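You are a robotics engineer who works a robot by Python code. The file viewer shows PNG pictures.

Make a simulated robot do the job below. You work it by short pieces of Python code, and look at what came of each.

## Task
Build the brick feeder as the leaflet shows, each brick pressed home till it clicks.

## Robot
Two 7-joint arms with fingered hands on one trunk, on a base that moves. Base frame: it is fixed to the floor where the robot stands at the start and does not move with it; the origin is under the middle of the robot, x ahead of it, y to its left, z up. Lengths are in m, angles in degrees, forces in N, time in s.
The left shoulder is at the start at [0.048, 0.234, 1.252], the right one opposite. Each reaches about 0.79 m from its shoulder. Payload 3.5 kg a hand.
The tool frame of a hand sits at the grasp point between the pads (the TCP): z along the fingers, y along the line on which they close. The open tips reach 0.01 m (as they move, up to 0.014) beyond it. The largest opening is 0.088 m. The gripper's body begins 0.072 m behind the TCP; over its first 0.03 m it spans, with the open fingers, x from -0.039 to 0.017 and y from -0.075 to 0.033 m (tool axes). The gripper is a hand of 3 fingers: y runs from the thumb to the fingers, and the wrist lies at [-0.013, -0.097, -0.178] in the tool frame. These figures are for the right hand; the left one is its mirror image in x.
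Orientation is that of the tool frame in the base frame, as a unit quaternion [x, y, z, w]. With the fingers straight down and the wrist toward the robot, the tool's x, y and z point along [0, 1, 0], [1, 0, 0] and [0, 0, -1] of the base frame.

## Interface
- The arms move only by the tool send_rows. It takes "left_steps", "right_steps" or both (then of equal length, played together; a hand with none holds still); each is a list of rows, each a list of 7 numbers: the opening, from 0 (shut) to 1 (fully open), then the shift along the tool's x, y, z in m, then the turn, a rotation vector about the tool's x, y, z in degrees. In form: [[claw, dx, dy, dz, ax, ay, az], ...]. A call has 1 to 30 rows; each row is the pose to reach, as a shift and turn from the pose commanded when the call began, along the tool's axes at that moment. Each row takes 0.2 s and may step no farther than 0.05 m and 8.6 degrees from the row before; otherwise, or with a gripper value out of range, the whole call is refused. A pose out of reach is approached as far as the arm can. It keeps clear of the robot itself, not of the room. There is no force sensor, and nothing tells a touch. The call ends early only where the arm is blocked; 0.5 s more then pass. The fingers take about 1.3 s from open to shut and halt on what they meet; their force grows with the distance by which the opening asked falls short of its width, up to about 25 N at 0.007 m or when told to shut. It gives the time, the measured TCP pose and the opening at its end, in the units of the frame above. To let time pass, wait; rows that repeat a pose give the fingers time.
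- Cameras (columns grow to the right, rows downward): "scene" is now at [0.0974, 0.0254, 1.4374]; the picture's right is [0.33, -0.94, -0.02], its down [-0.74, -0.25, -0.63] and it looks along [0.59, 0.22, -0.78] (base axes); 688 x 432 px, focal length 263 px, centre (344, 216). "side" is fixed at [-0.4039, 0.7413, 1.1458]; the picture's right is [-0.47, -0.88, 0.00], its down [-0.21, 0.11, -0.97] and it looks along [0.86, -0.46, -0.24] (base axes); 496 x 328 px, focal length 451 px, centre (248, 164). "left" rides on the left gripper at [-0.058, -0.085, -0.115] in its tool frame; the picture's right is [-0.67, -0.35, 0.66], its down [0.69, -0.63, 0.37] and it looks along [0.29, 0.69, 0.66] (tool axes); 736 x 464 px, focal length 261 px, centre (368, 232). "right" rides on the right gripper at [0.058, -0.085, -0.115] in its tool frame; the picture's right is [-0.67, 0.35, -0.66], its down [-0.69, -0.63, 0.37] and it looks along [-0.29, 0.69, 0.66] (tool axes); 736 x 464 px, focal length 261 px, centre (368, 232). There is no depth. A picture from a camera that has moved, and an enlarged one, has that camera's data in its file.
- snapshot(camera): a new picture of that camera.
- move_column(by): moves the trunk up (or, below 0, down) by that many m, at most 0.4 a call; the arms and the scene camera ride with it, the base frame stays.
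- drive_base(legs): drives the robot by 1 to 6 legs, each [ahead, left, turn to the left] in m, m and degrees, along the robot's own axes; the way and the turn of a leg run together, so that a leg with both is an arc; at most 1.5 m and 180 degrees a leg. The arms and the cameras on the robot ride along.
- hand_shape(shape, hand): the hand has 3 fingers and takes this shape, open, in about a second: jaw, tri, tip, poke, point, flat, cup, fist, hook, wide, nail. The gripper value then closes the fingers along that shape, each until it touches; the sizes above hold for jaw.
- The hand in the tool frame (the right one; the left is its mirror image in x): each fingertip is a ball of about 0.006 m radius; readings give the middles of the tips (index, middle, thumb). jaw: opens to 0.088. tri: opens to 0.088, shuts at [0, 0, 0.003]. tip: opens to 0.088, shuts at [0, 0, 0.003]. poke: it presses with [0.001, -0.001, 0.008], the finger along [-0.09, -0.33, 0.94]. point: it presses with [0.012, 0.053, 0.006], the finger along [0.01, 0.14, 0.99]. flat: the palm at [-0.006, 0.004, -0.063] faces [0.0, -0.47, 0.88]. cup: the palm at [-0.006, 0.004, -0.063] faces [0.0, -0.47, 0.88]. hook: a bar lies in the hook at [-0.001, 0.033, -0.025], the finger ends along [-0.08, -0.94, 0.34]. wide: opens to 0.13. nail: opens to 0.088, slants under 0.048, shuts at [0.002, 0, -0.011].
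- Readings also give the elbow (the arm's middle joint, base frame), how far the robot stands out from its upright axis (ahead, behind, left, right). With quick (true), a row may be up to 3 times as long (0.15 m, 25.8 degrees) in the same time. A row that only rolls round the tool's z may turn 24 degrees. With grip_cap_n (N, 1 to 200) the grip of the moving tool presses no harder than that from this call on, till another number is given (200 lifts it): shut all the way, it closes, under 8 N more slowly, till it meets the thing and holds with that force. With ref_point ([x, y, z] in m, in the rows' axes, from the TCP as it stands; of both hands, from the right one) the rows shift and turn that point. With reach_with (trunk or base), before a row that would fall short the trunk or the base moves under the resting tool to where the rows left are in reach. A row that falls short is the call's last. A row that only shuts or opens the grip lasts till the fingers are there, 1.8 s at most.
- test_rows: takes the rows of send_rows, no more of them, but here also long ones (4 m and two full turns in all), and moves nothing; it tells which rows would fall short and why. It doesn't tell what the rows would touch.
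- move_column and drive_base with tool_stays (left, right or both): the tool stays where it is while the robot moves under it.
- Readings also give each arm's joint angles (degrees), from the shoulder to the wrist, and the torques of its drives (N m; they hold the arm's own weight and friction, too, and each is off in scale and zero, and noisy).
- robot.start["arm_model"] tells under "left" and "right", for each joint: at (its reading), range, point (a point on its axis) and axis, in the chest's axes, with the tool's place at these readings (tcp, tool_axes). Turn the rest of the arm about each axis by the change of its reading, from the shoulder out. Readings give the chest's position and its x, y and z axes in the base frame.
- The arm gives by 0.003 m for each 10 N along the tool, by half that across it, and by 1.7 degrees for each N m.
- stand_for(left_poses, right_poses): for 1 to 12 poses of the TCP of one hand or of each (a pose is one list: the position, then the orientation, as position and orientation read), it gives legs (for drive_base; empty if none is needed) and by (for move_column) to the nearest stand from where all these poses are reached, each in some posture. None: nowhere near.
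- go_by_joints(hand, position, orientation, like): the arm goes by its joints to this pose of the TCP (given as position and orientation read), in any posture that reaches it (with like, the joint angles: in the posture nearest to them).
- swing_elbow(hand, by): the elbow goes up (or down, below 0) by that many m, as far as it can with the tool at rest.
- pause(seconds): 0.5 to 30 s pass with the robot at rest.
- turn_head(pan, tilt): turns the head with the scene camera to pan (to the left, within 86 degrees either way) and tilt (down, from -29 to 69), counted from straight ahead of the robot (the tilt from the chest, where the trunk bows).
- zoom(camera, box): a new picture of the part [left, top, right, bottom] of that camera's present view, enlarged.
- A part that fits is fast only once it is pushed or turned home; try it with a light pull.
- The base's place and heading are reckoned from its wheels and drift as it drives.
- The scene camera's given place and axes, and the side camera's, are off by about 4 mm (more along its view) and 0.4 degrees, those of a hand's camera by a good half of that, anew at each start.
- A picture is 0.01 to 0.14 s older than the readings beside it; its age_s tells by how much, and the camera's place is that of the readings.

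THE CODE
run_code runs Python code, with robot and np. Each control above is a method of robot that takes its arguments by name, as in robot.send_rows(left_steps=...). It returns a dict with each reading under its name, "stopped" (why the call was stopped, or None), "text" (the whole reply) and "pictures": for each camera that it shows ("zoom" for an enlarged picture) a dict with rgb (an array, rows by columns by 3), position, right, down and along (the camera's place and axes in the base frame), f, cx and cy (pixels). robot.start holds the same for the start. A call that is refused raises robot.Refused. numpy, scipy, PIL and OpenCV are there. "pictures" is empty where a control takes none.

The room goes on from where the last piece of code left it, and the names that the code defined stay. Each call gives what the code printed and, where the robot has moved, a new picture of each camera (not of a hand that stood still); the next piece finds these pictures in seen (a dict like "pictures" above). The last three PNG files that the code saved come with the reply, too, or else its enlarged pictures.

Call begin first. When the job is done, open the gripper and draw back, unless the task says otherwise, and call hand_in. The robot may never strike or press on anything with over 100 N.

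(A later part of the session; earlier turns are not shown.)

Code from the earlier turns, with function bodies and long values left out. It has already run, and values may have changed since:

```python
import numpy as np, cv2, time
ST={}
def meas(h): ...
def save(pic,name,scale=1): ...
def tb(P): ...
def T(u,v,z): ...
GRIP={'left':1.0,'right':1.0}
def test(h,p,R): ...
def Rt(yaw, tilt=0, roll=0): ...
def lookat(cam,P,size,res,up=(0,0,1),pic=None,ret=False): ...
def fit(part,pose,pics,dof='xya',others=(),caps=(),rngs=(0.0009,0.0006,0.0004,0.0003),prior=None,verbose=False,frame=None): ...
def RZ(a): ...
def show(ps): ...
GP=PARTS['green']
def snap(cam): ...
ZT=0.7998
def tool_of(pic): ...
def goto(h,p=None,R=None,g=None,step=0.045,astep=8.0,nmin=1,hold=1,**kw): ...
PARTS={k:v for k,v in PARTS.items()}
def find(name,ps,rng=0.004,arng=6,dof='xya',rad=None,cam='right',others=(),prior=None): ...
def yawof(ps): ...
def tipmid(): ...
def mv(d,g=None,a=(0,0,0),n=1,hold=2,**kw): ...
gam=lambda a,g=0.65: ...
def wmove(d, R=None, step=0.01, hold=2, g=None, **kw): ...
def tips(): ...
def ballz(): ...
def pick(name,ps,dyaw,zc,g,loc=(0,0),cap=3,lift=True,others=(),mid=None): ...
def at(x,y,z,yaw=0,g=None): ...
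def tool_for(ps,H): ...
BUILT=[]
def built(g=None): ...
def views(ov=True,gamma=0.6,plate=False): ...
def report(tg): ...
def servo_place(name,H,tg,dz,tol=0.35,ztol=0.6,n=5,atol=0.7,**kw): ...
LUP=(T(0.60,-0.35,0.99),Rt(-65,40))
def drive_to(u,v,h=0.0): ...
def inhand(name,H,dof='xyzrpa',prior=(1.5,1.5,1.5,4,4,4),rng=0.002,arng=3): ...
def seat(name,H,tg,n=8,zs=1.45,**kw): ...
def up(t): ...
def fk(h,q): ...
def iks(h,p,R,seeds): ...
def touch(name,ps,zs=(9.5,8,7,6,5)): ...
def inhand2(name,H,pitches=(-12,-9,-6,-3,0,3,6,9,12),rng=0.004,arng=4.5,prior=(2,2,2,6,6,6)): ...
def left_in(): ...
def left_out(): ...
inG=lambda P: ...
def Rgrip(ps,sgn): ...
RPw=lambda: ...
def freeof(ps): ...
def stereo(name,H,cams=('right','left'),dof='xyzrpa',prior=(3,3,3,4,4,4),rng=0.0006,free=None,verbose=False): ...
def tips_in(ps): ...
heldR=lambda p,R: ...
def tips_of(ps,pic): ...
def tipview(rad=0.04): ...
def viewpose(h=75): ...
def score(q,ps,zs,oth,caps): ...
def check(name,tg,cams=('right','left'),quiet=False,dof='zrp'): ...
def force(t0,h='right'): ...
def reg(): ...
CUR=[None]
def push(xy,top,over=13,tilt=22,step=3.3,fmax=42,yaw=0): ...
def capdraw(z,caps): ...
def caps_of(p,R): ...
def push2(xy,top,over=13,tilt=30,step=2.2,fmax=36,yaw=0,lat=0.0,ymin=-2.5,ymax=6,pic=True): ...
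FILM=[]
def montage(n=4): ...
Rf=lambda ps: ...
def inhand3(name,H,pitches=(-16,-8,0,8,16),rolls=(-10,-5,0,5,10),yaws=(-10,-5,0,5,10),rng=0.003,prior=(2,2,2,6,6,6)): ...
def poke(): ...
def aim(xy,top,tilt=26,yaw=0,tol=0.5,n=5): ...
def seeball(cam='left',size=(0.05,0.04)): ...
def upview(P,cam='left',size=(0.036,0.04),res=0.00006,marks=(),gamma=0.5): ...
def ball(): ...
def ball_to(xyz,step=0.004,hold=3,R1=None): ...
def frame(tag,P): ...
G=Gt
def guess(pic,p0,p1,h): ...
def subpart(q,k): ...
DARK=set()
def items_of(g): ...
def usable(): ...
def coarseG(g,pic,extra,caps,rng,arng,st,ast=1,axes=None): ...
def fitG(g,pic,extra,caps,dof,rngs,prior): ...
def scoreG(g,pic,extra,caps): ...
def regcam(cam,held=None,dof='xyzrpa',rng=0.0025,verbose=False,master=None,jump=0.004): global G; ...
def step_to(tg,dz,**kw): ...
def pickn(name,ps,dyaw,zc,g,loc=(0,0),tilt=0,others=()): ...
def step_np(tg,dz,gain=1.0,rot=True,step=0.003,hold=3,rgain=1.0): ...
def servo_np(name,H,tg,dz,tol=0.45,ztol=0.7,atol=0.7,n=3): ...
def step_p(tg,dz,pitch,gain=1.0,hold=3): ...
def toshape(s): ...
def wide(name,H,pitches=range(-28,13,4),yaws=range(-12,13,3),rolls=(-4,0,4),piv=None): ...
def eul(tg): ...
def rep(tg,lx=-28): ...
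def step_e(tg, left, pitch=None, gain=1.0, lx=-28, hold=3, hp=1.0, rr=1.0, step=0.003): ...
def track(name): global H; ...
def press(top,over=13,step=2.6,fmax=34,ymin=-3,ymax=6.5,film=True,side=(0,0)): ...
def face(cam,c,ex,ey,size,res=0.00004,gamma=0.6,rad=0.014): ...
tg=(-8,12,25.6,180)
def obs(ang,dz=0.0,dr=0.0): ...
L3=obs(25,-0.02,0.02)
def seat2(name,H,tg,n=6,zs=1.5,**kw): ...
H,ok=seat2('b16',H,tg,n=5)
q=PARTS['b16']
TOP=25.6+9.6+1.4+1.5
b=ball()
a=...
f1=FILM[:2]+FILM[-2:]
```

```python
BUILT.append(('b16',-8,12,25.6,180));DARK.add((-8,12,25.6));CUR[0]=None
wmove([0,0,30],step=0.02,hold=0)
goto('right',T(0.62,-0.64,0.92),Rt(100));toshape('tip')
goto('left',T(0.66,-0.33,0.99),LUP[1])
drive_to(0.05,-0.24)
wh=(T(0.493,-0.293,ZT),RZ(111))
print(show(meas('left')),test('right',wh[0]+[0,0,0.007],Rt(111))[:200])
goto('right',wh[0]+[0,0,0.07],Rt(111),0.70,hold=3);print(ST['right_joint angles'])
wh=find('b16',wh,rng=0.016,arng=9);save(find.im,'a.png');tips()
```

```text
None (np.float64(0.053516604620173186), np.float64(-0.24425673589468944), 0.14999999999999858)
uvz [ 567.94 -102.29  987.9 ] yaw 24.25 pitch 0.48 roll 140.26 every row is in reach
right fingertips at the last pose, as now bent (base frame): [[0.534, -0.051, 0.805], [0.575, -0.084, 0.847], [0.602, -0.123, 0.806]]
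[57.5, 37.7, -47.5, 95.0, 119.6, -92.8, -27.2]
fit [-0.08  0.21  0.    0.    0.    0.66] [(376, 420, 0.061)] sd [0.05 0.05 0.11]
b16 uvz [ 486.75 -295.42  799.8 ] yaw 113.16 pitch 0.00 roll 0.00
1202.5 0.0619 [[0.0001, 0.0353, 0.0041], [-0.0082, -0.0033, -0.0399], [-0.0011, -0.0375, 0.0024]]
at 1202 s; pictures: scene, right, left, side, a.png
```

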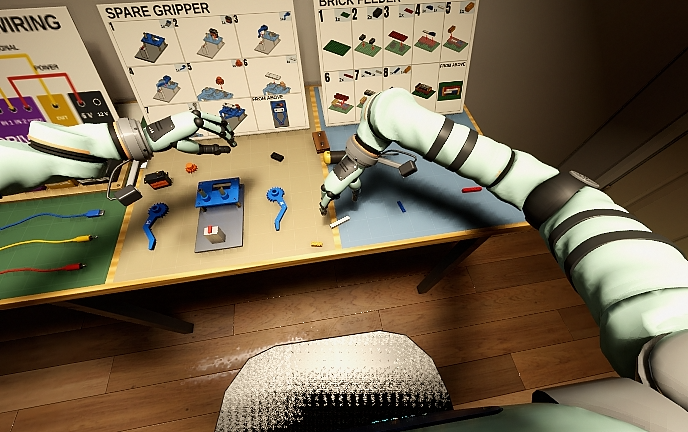

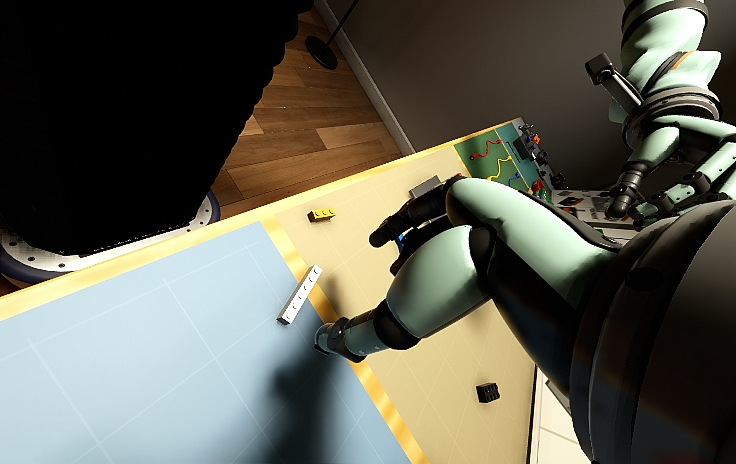

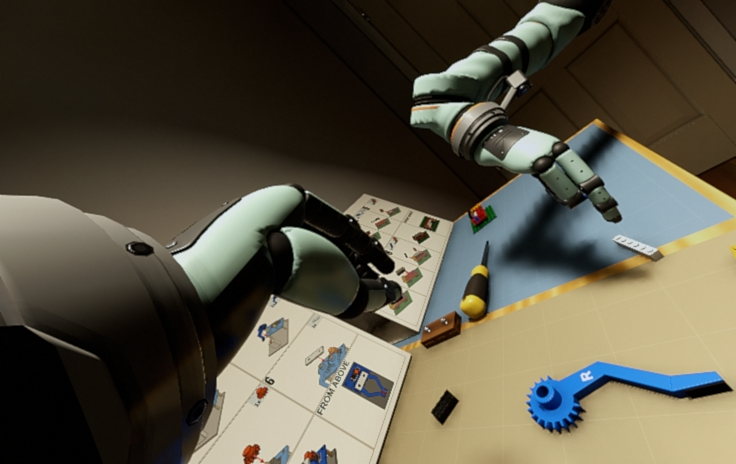

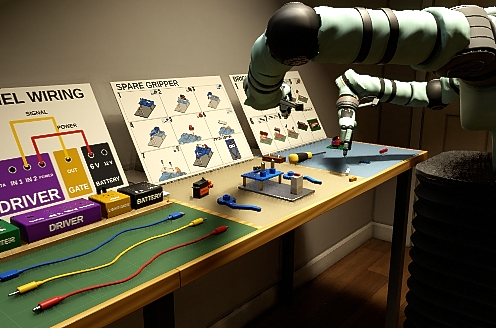

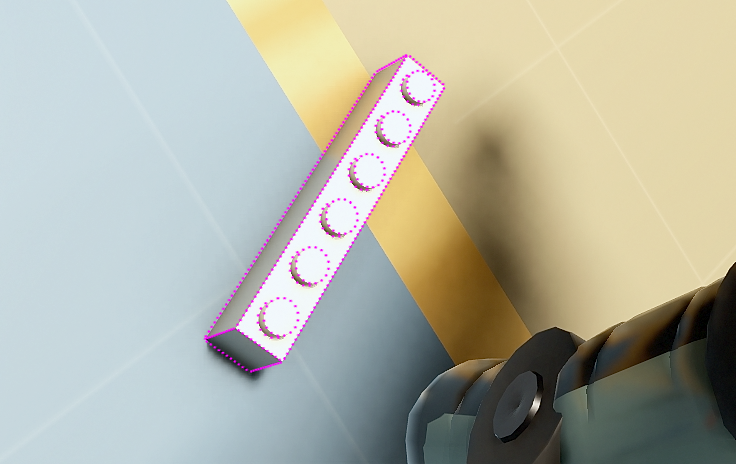

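```python
wh=pick('b16',wh,0,0.0078,0.68);save(find.im,'a.png');print(ballz());tips()
save(gam(lookat('side',wh[0]+[0,0,0.008],(0.09,0.06),0.09/736),0.6),'b.png')
```

```text
fit [ 0.23 -0.05  0.    0.    0.   -0.04] [(401, 420, 0.042)] sd [0.05 0.05 0.11]
b16 uvz [ 485.13 -295.79  799.8 ] yaw 113.12 pitch 0.00 roll 0.00
to go [-1.27  2.94  4.12] [ 0.24 -0.34  0.13]
fit [-0.26  0.04  0.    0.    0.   -0.11] [(390, 408, 0.053)] sd [0.05 0.06 0.12]
b16 uvz [ 484.38 -295.34  799.8 ] yaw 113.01 pitch 0.00 roll 0.00
to go [ 1.31 -1.17 -0.93] [-0.01  0.    0.15]
fit [-0.49  0.21  0.    0.    0.    0.  ] [(390, 408, 0.052)] sd [0.05 0.06 0.12]
b16 uvz [ 484.39 -295.33  799.8 ] yaw 113.01 pitch 0.00 roll 0.00
to go [ 1.29 -1.17 12.87] [-0.01  0.    0.15]
fit [-0.19  0.11  0.    0.    0.    0.1 ] [(398, 418, 0.043)] sd [0.05 0.06 0.12]
b16 uvz [ 485.95 -294.98  799.8 ] yaw 113.11 pitch 0.00 roll 0.00
to go [0.05 0.58 1.03] [-0.01 -0.04  0.21]
fit [-0.05 -0.08  0.    0.    0.   -0.01] [(404, 418, 0.051)] sd [0.05 0.06 0.12]
b16 uvz [ 487.18 -293.95  799.8 ] yaw 113.11 pitch 0.00 roll 0.00
to go [-0.14  0.92  0.96] [-0.36  0.4  -0.43]
0.008762839787336052
1206.7 0.061 [[0.0011, 0.036, 0.0044], [-0.0079, -0.0029, -0.0388], [-0.0007, -0.0353, 0.0027]]
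at 1207 s; pictures: scene, right, side, a.png, b.png
```

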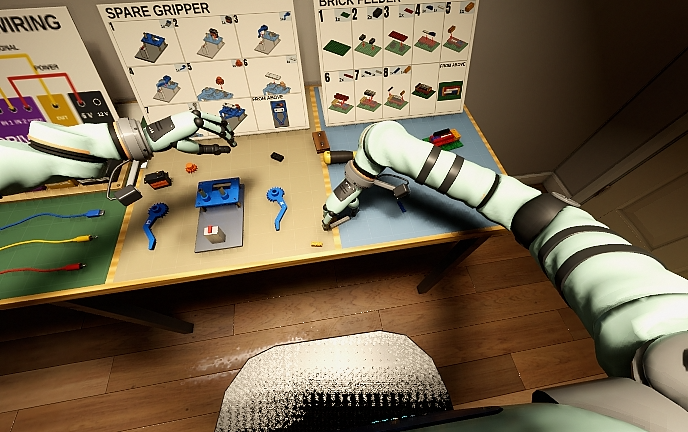

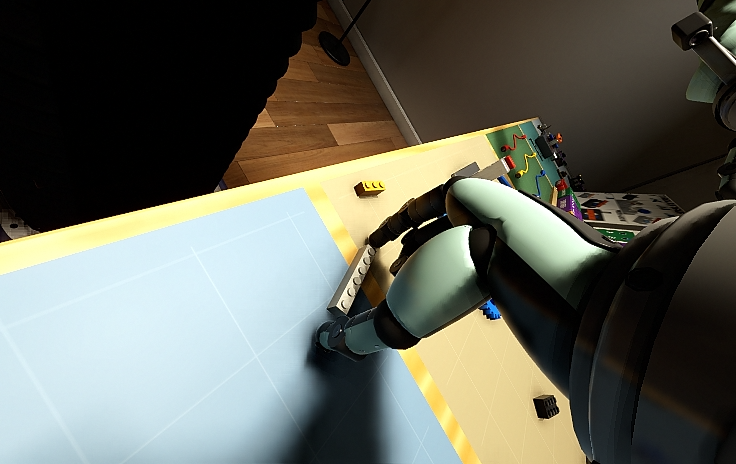

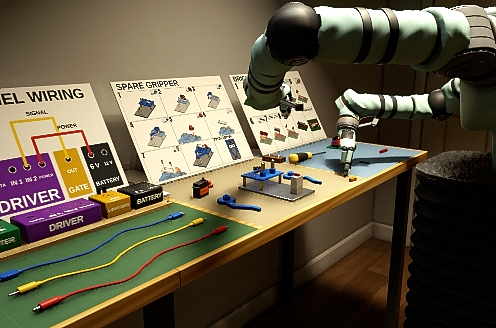

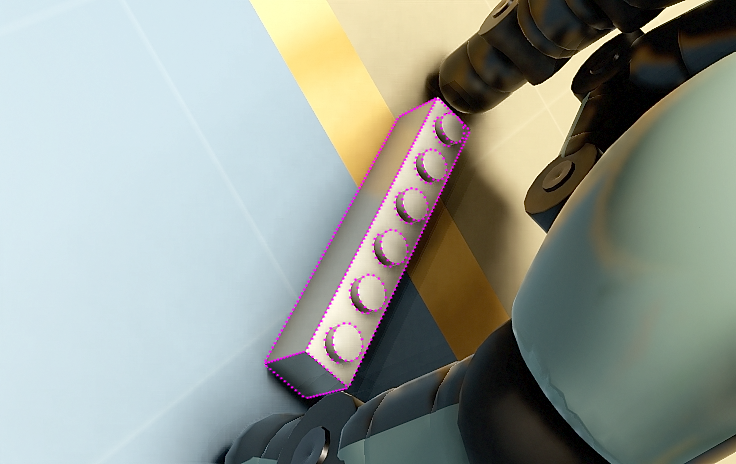

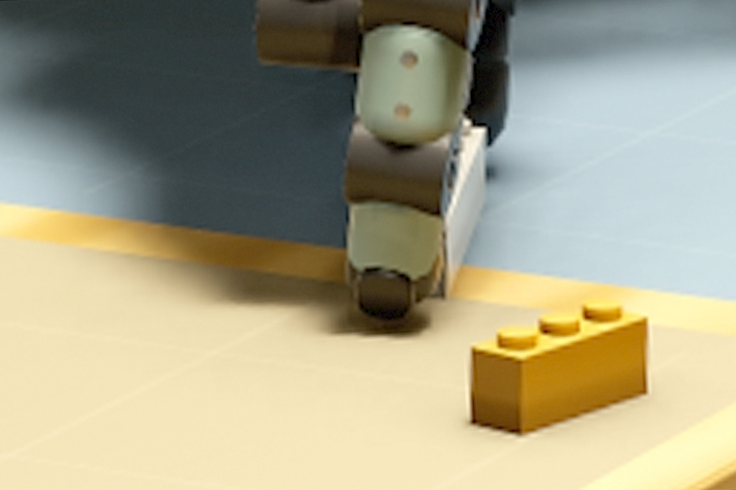

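```python
mv([0,0.5,0.6],hold=2);wh=find('b16',wh,rng=0.002,arng=0.75);print(ballz())
mv([0,0,0],g=0.0,hold=1,grip_cap_n=3);tips()
p,Rr=tool_of(snap('right'));H=(Rr.inv().apply(wh[0]-p),Rr.inv()*wh[1]);H[0][1]=tipmid()[1];print(H[0]*1000)
wmove([0,0,8],step=0.003);tips();H=inhand('b16',H,prior=(.7,.7,.7,4,4,4));save(find.im,'a.png')
```

```text
fit [-0.   -0.28  0.    0.    0.   -0.1 ] [(402, 417, 0.059)] sd [0.05 0.06 0.14]
b16 uvz [ 486.94 -294.8   799.8 ] yaw 113.00 pitch 0.00 roll 0.00
0.006788966030924604
1209.0 0.0446 [[0.0002, 0.0279, 0.0024], [-0.0082, -0.0033, -0.044], [-0.0003, -0.0285, 0.0036]]
[ 1.174  -0.3    10.4342]
1210.1 0.0446 [[0.0002, 0.0279, 0.0024], [-0.0082, -0.0033, -0.044], [-0.0003, -0.0285, 0.0036]]
in hand [ 0.62 -0.65 10.45] by tips [ 0.39 -0.3  10.94] grip height 7.9 uvz [ 485.96 -295.8   808.51] yaw 112.74 pitch -0.52 roll 0.17
at 1210 s; pictures: scene, right, side, a.png
```

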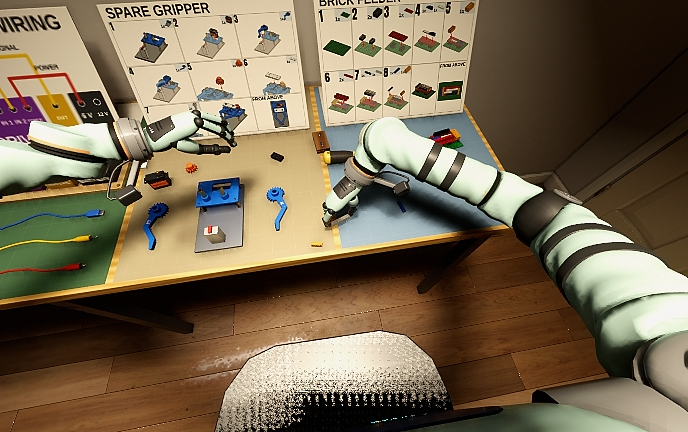

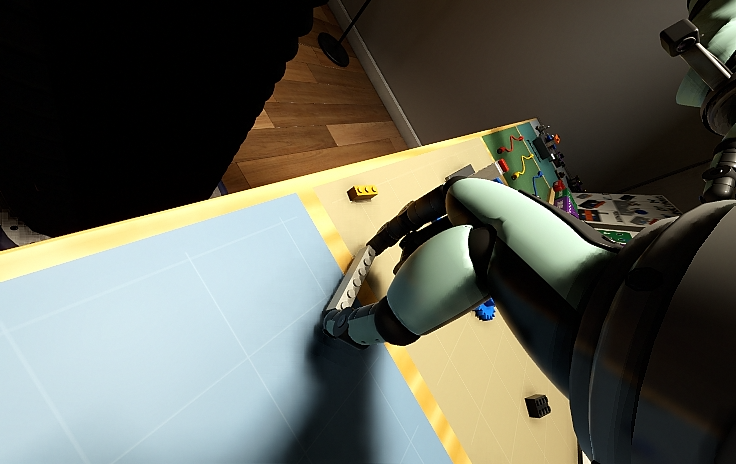

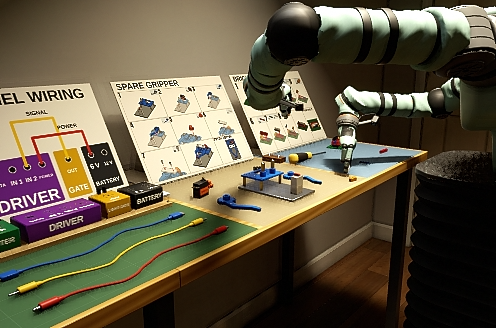

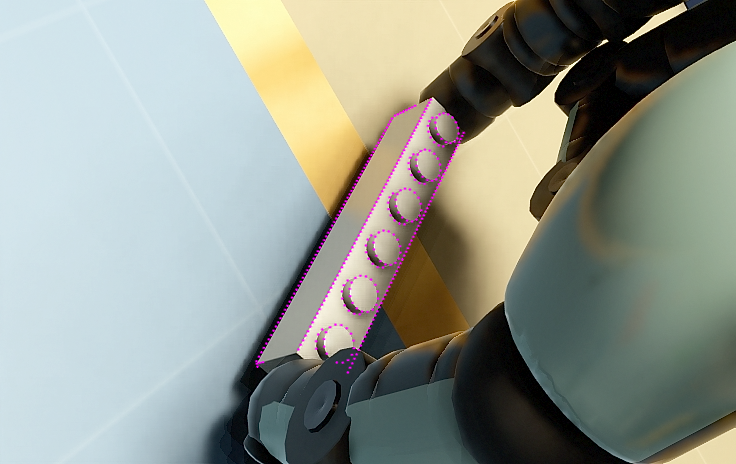

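```python
wmove([10,0,50],step=0.012,hold=0)
goto('right',T(0.56,-0.38,0.91),Rt(102),step=0.03,astep=4)
drive_to(0.15,-0.48);print(show(meas('right')),show(meas('left')))
H=inhand('b16',H,prior=(.7,.7,.7,4,4,4),rng=0.0012);tips()
tg=(-8,-4,25.6,180);CUR[0]=lambda p,R:(PARTS['b16'],(p+R.apply(H[0]),R*H[1]))
p,R=tool_for(at(*tg),H);goto('right',p+[0,0,0.045],R,step=0.02,astep=4,hold=2);reg();print(show(G),regcam.q)
p,R=tool_for(at(*tg),H);goto('right',p+[0,0,0.016],R,step=0.01,hold=2)
goto('left',L3[0]+[0,0,0.04],L3[1],step=0.03,hold=0);goto('left',*L3,step=0.02,hold=3)
H=stereo('b16',H,rng=0.001);report(tg);H=stereo('b16',H,rng=0);report(tg);tips();save(views(),'a.png')
```

```text
None (np.float64(0.14836820265930517), np.float64(-0.480225026877658), -0.15000000000000213)
uvz [ 654.59 -618.48  908.8 ] yaw -167.97 pitch -0.30 roll 179.79 uvz [ 661.59 -340.15  988.6 ] yaw 24.16 pitch 0.29 roll 140.34
in hand [ 0.37 -0.26 10.9 ] by tips [ 0.39 -0.3  10.85] grip height 7.9 uvz [ 653.81 -619.06  897.87] yaw 102.18 pitch -1.38 roll 0.67
1215.3 0.0446 [[0.0002, 0.0279, 0.0024], [-0.0082, -0.0033, -0.044], [-0.0003, -0.0285, 0.0036]]
base now uvz [ 706.36 -611.01  799.8 ] yaw -75.42 pitch 0.00 roll 0.00
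uvz [ 706.36 -611.01  799.8 ] yaw -75.42 pitch 0.00 roll 0.00 0.08697455307786268
dev [ 1.47  1.87 16.98] rot [ 1.18 -0.01  0.18] | hand [-0.03 -0.34 11.21] [0.04, 0.07] j1 15.0 j6 0.19
dev [ 1.41  1.89 16.98] rot [ 1.27 -0.01  0.18] | hand [-0.05 -0.28 11.2 ] [0.05, 0.07] j1 15.0 j6 0.19
1220.4 0.0446 [[0.0002, 0.0279, 0.0024], [-0.0082, -0.0033, -0.044], [-0.0003, -0.0285, 0.0036]]
at 1220 s; pictures: scene, right, left, side, a.png
```

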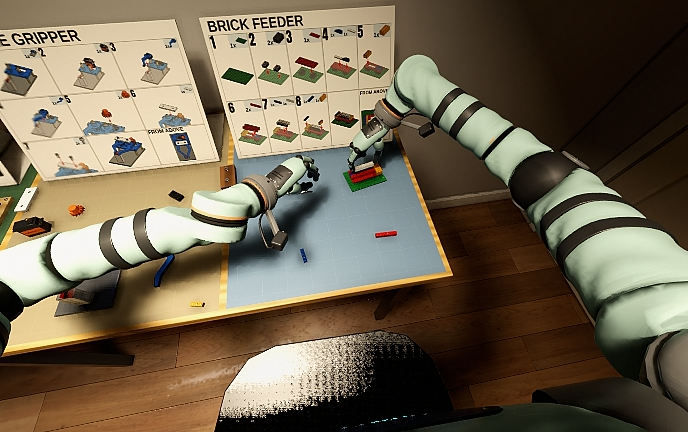

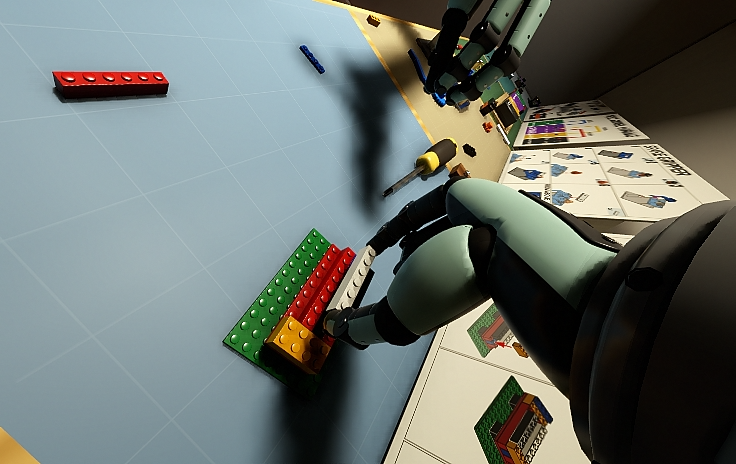

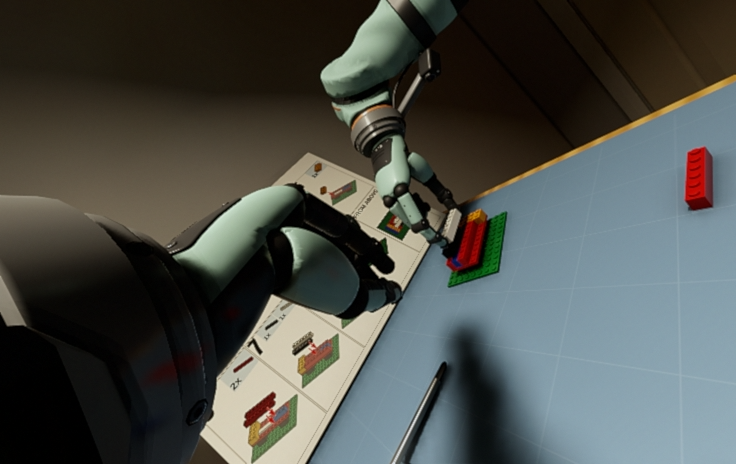

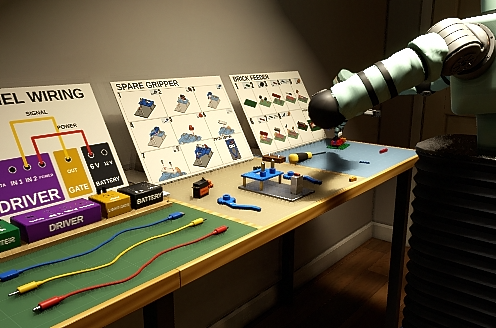

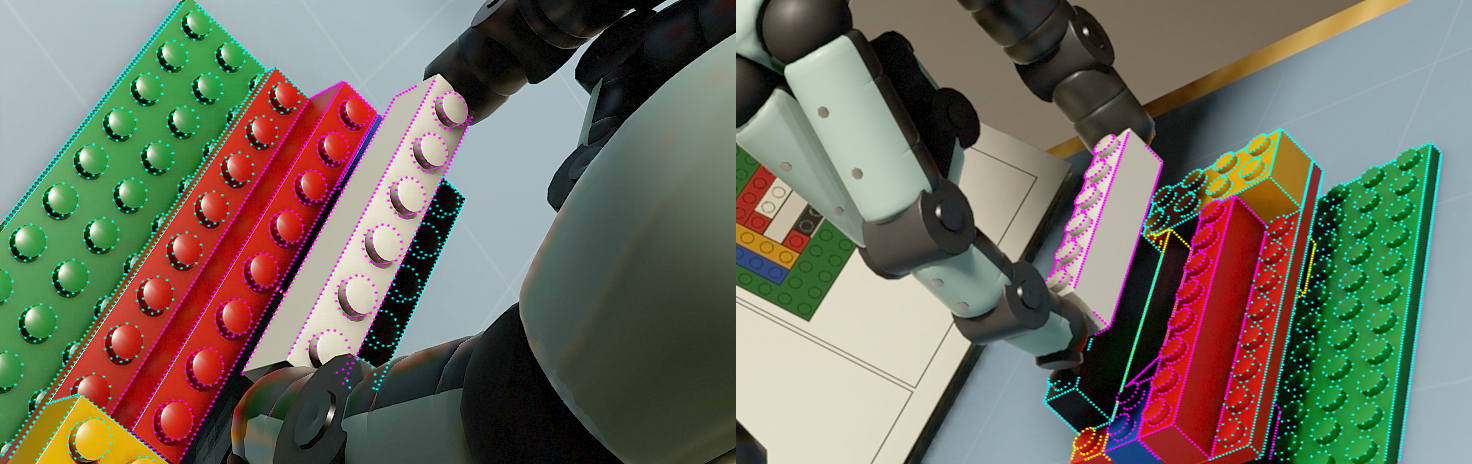

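```python
print(tg, GRIP)
H=servo_place('b16',H,tg,5.0,n=3,tol=0.5,ztol=0.8)
```

```text
(-8, -4, 25.6, 180) {'left': 0.05, 'right': 0.0}
dev [ 1.41  1.89 16.98] rot [ 1.27 -0.01  0.18] | hand [-0.05 -0.28 11.2 ] [0.05, 0.07] j1 15.0 j6 0.19
dev [-0.04 -0.55  4.73] rot [0.08 0.08 0.31] | hand [ 0.02  0.03 11.1 ] [0.03, 0.06] j1 15.2 j6 0.19
dev [-0.23 -0.04  5.07] rot [0.31 0.02 0.18] | hand [-0.21  0.26 11.48] [0.06, 0.06] j1 15.2 j6 0.19
at 1223 s; pictures: scene, right, side, 3936_zoom.png, 3938_zoom.png, 3939_zoom.png
```

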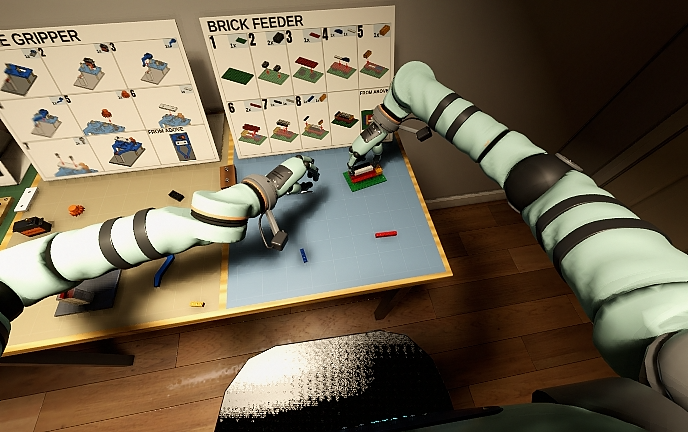

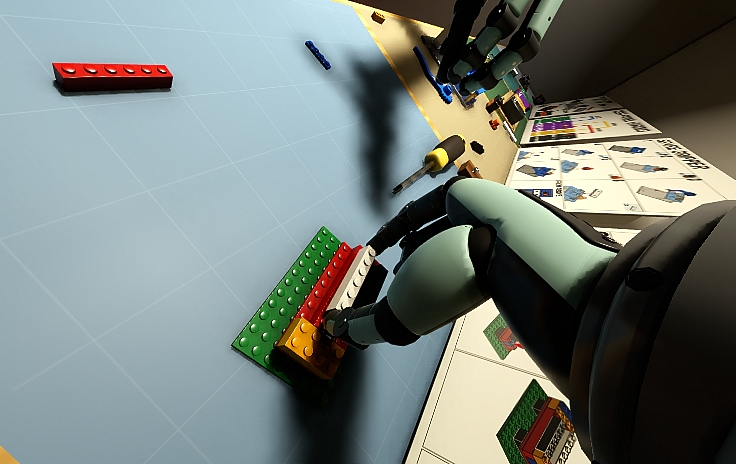

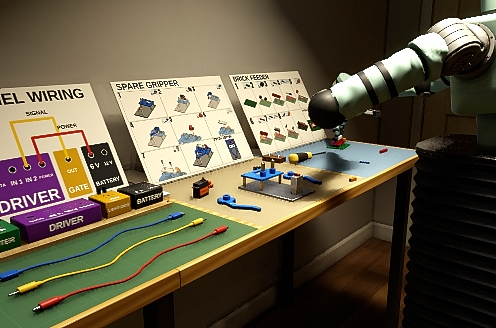

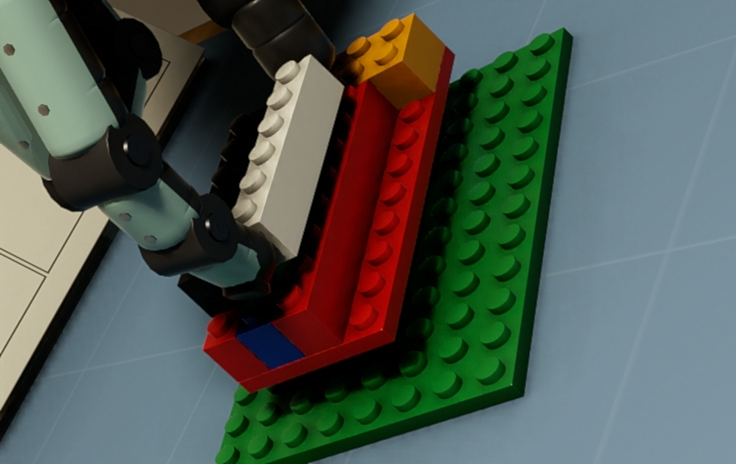

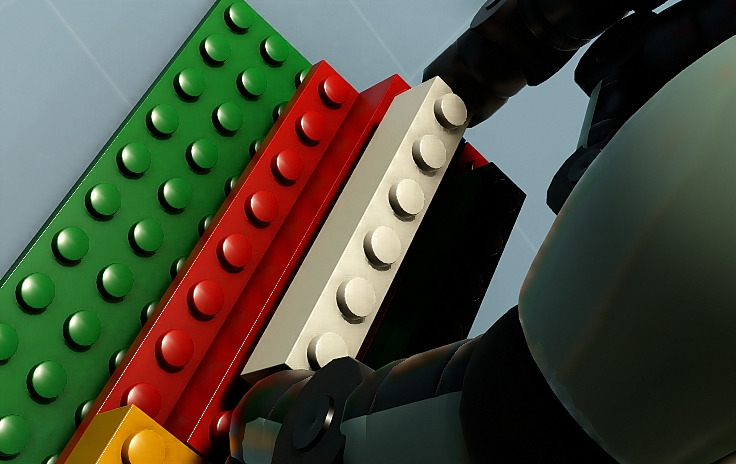

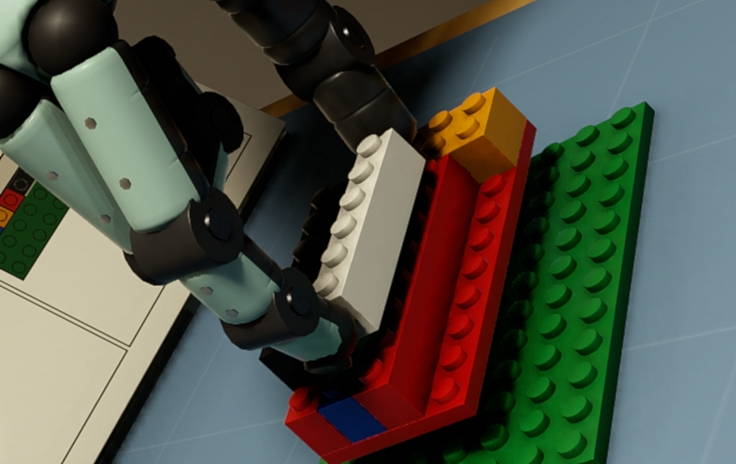

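```python
H=servo_place('b16',H,tg,3.2,n=2,tol=0.4,ztol=0.6)
H,ok=seat2('b16',H,tg)
print(ok)
```

```text
dev [-0.23 -0.04  5.07] rot [0.31 0.02 0.18] | hand [-0.21  0.26 11.48] [0.06, 0.06] j1 15.2 j6 0.19
dev [-0.65 -0.52  3.13] rot [0.   0.08 0.37] | hand [ 0.17 -0.14 10.84] [0.04, 0.06] j1 15.4 j6 0.18
dev [ 0.18 -0.41  3.34] rot [-0.05  0.05  0.31] | hand [ 0.09 -0.06 11.  ] [0.04, 0.07] j1 15.3 j6 0.18
dev [0.31 1.   2.66] rot [0.14 0.03 0.18] | hand [-0.16  0.17 11.43] [0.04, 0.06] j1 15.2 j6 0.18
dev [-0.49 -0.25  2.65] rot [-0.18  0.02  0.34] | hand [ 0.16 -0.13 10.89] [0.04, 0.07] j1 15.3 j6 0.17
dev [ 0.31 -0.36  2.1 ] rot [-0.03  0.1   0.37] | hand [ 0.2  -0.17 10.77] [0.04, 0.06] j1 15.3 j6 0.19
dev [ 0.3  -0.35  2.08] rot [-0.04  0.1   0.38] | hand [ 0.19 -0.15 10.8 ] [0.04, 0.07] j1 15.2 j6 0.13
dev [-0.01 -0.07  1.72] rot [-0.65  0.    0.16] | hand [ 0.29 -0.27 10.66] [0.04, 0.06] j1 14.8 j6 0.13
dev [-0.07 -0.01  1.54] rot [-4.76 -0.1   0.13] | hand [ 0.63 -0.35 10.04] [0.04, 0.08] j1 14.1 j6 0.07
False
at 1230 s; pictures: scene, right, side, 4008_zoom.png, 4010_zoom.png, 4011_zoom.png
```

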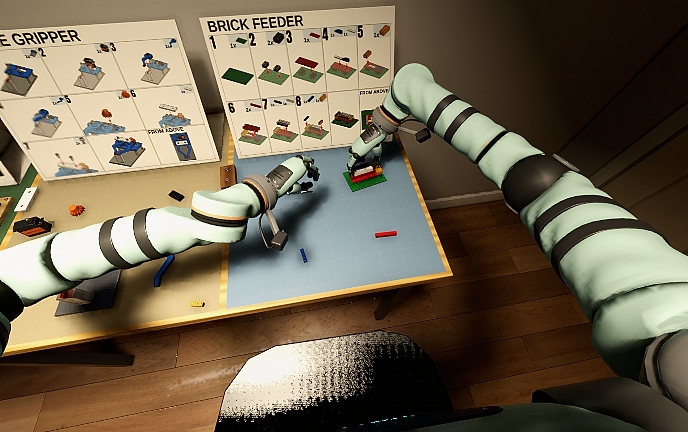

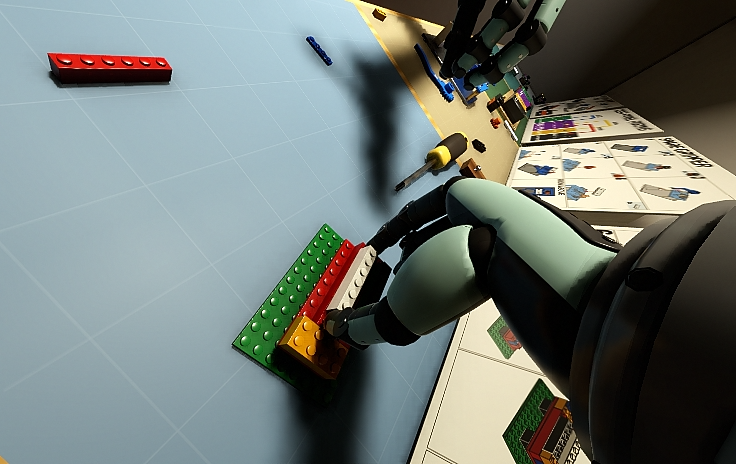

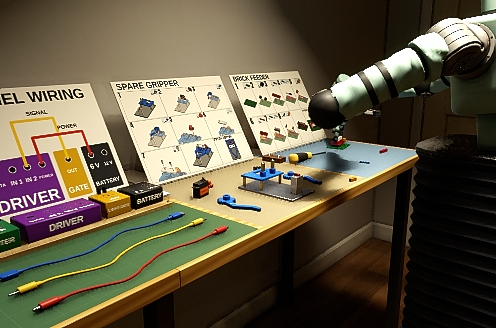

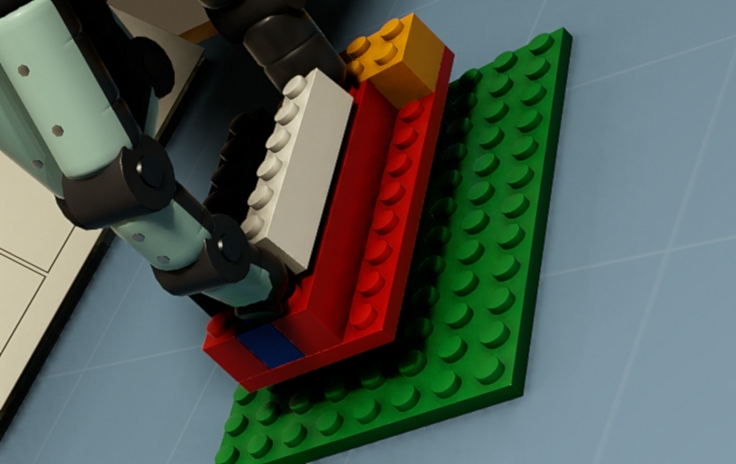

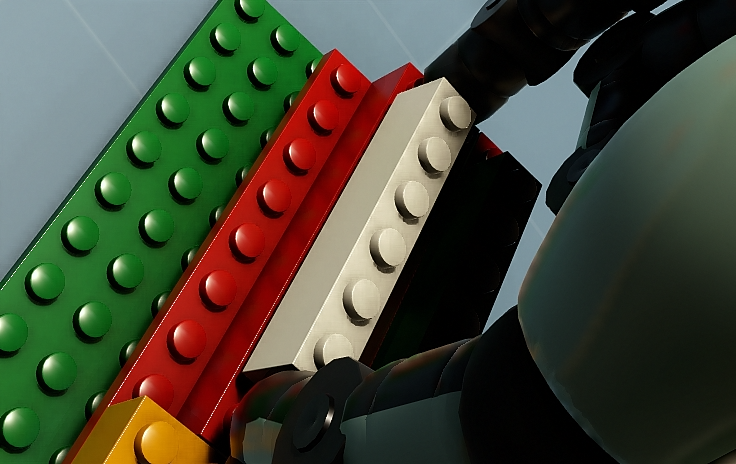

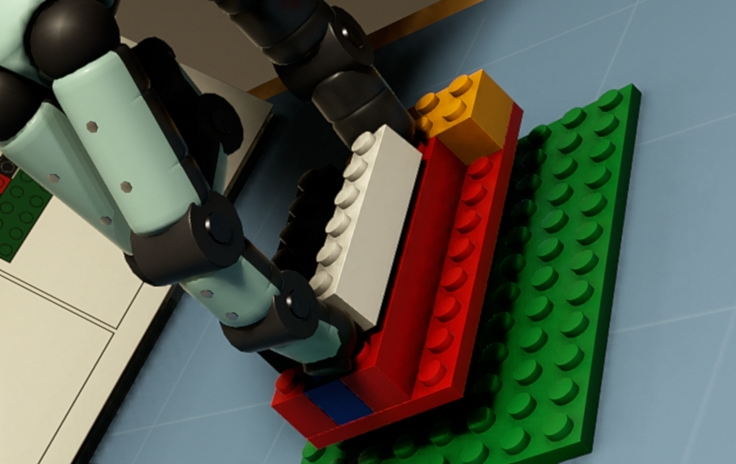

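```python
def gmv(d,**kw):
    Rw=stereo.tool[1].inv();return mv(Rw.apply(G[1].apply(np.array(d,float))),**kw)
gmv([0,-0.7,0.0],hold=3)
H=stereo('b16',H);report(tg)
```

```text
dev [-0.13 -0.05  1.48] rot [-4.49 -0.25  0.01] | hand [ 0.32 -0.17 10.14] [0.04, 0.09] j1 14.1 j6 -0.07
at 1231 s; pictures: scene, side, 4018_zoom.png, 4020_zoom.png, 4021_zoom.png
```

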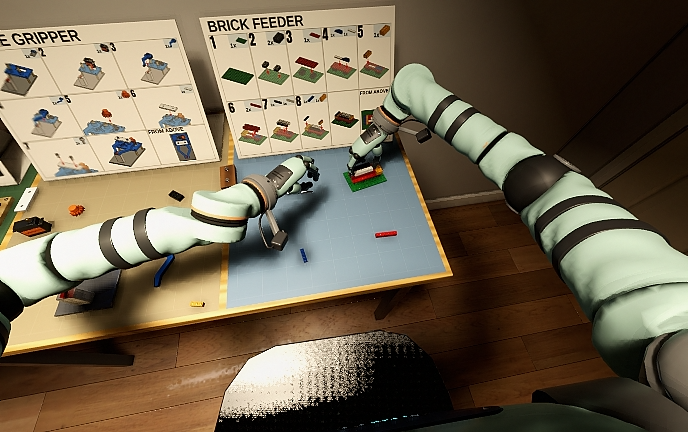

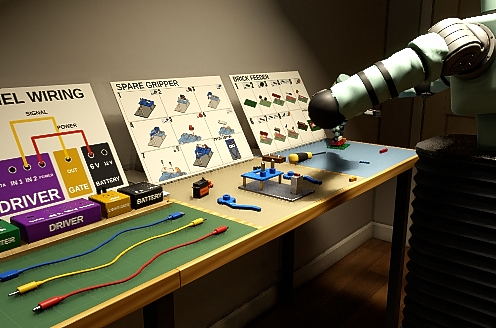

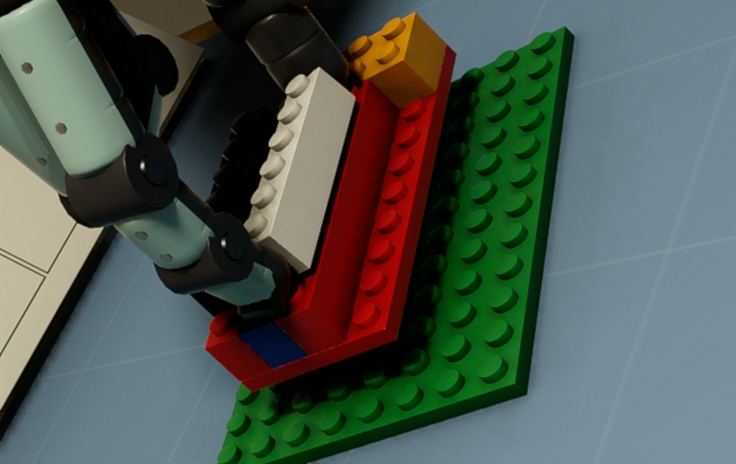

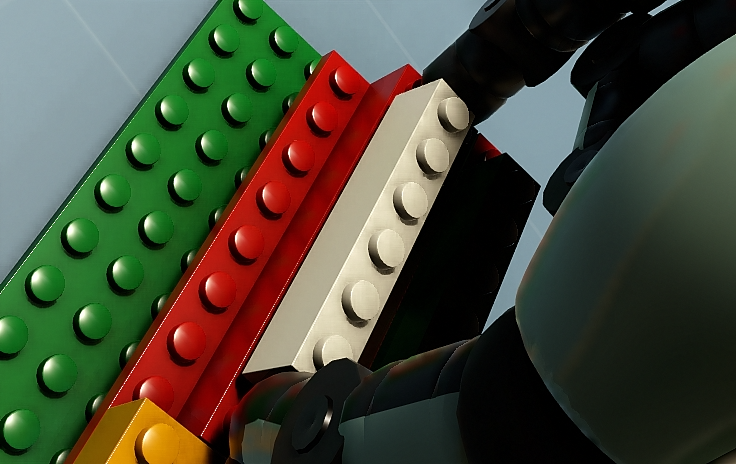

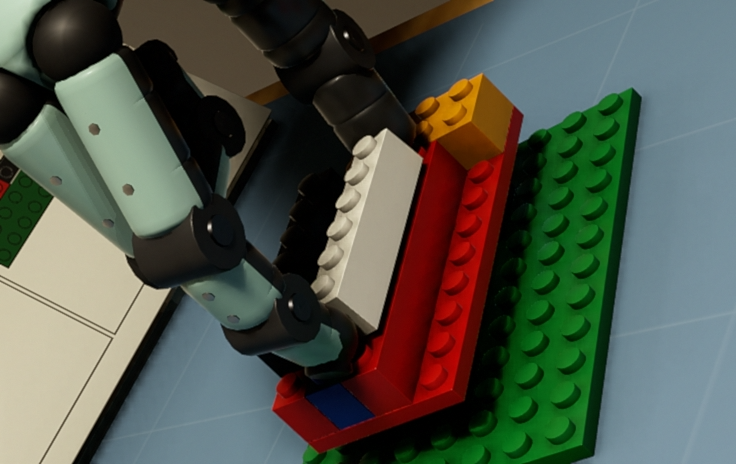

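```python
mv([0,0,0],g=0.60,hold=3)
wmove([0,0,5],step=0.003)
wmove([0,0,35],step=0.01)
CUR[0]=lambda p,R:(PARTS['b16'],at(-8,-4,25.6+1.4,180))
stereo('b16',H,free=(-8,-4,27.0,180));report(tg);print(show(G))
```

```text
base now uvz [ 706.31 -613.99  799.8 ] yaw -74.68 pitch 0.00 roll 0.00
dev [-0.05  0.02  1.52] rot [-4.52 -0.15  0.04] | hand [-0.68 -2.02 48.85] [0.04, 0.06] j1 15.8 j6 0.11
uvz [ 706.31 -613.99  799.8 ] yaw -74.68 pitch 0.00 roll 0.00
at 1235 s; pictures: scene, right, side, 4031_zoom.png, 4033_zoom.png, 4034_zoom.png
```

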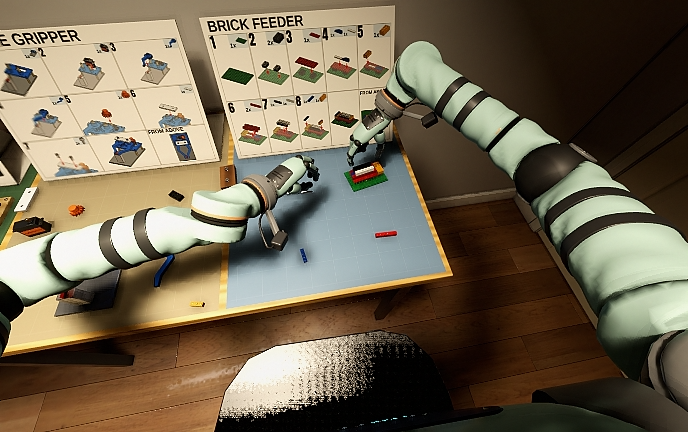

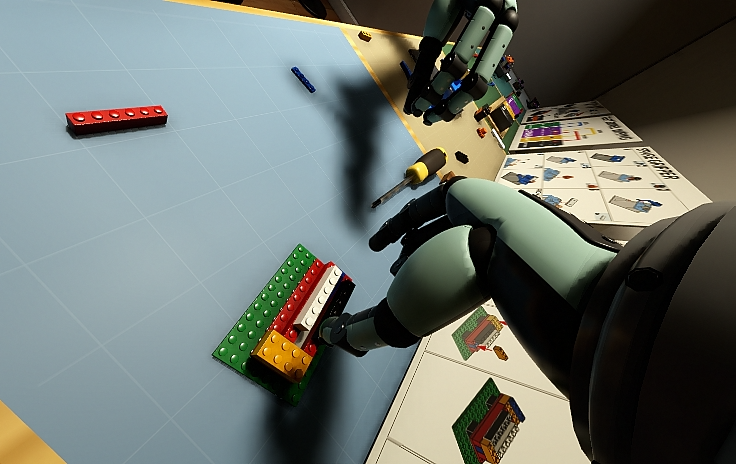

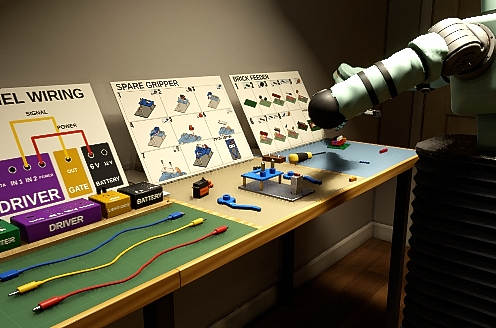

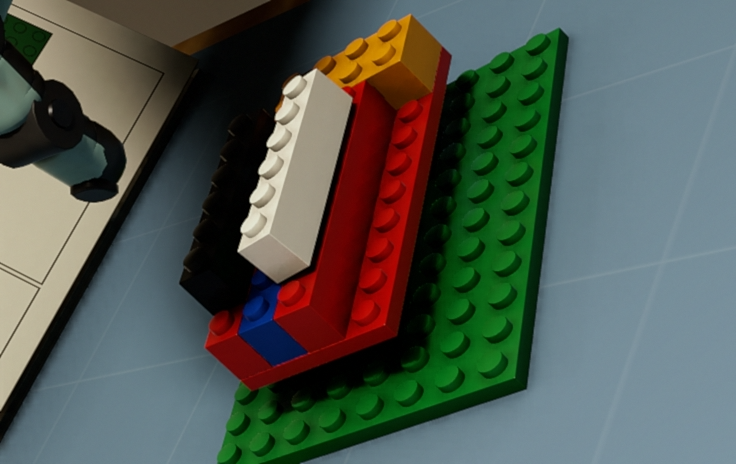

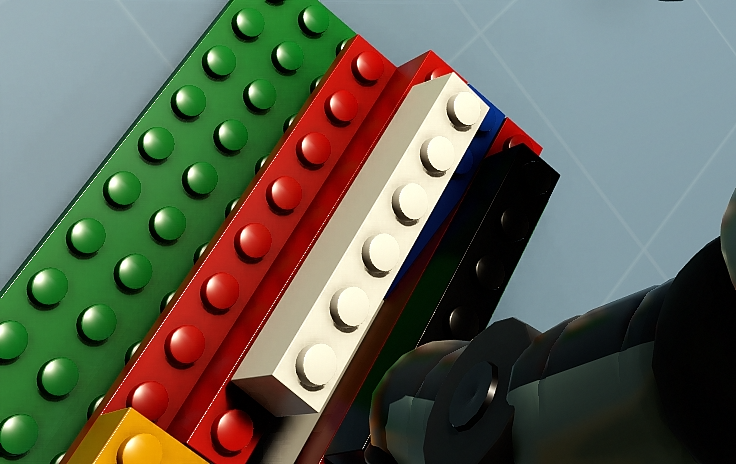

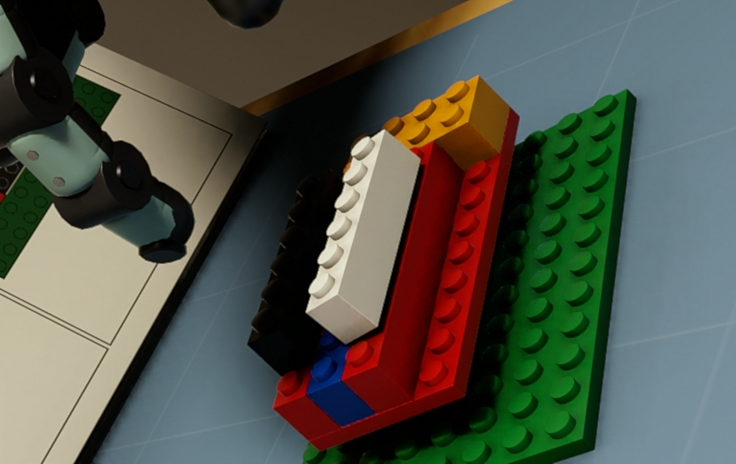

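```python
REL=stereo.rel
CUR[0]=lambda p,R:(PARTS['b16'],(G[0]+G[1].apply(REL[0]),G[1]*REL[1]))
wmove([0,0,20],step=0.02)
poke()
goto('right',at(-16,-4,25.6+9.6+45)[0],Rt(yawof(G)+90+86,26),step=0.03)
goto('left',*obs(-3,0,0.01),step=0.03,astep=6,hold=3)
TOP=25.6+9.6+1.5+1.5
aim((-16,-4.4),TOP,yaw=88)
b=ball();im=upview(at(b[0],b[1],TOP)[0],marks=[(at(*b)[0],0.006),(at(-16,-4,TOP)[0],0.0003)]);save(im,'up.png')
```

```text
aim [-16.1  -4.3  47.8]
at 1245 s; pictures: scene, right, left, side, up.png
```

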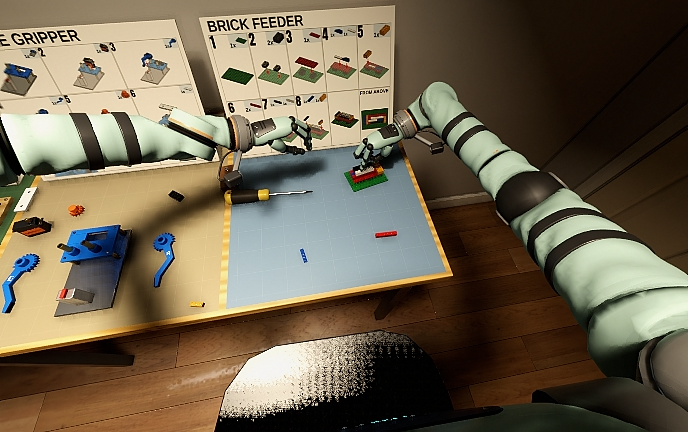

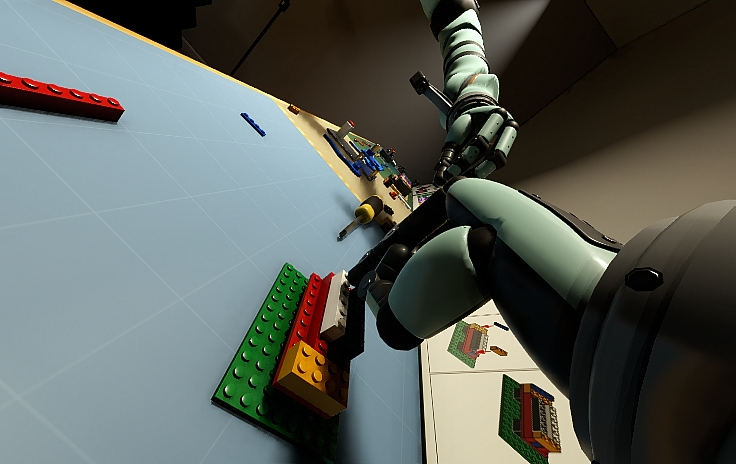

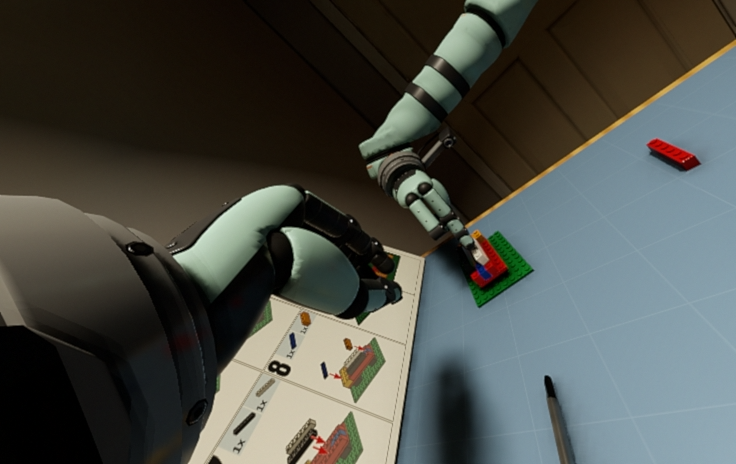

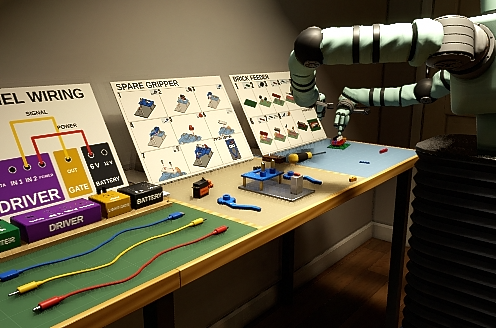

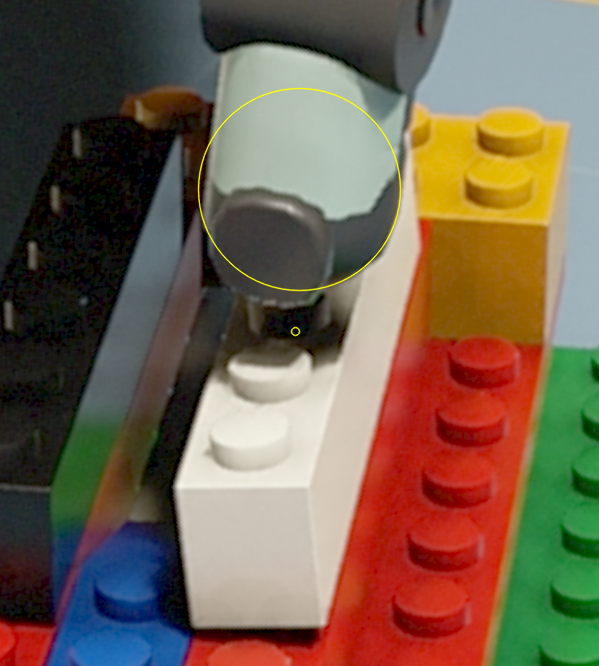

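```python
gmv([0,-0.4,0]);reg();print(ball())
press(TOP,over=13)
CUR[0]=lambda p,R:(PARTS['b16'],at(-8,-4,25.6+0.3,180))
check('b16',tg);print(show(G));montage()
```

```text
[-16.5759  -5.2247  48.0791]
press [-16.6  -5.2  48.1] 3mm:3N(2,1) 5mm:7N(2,1) 8mm:15N(2,1) 10mm:19N(2,1) 13mm:24N(2,1)
base now uvz [ 708.02 -615.1   799.8 ] yaw -74.54 pitch 0.00 roll 0.00
check b16 gap (12,-4):1.38 (-28,-4):0.06 [0.07, 0.07]
uvz [ 708.02 -615.1   799.8 ] yaw -74.54 pitch 0.00 roll 0.00
at 1254 s; pictures: scene, right, side, 4080_zoom.png, 4082_zoom.png, 4083_zoom.png
```

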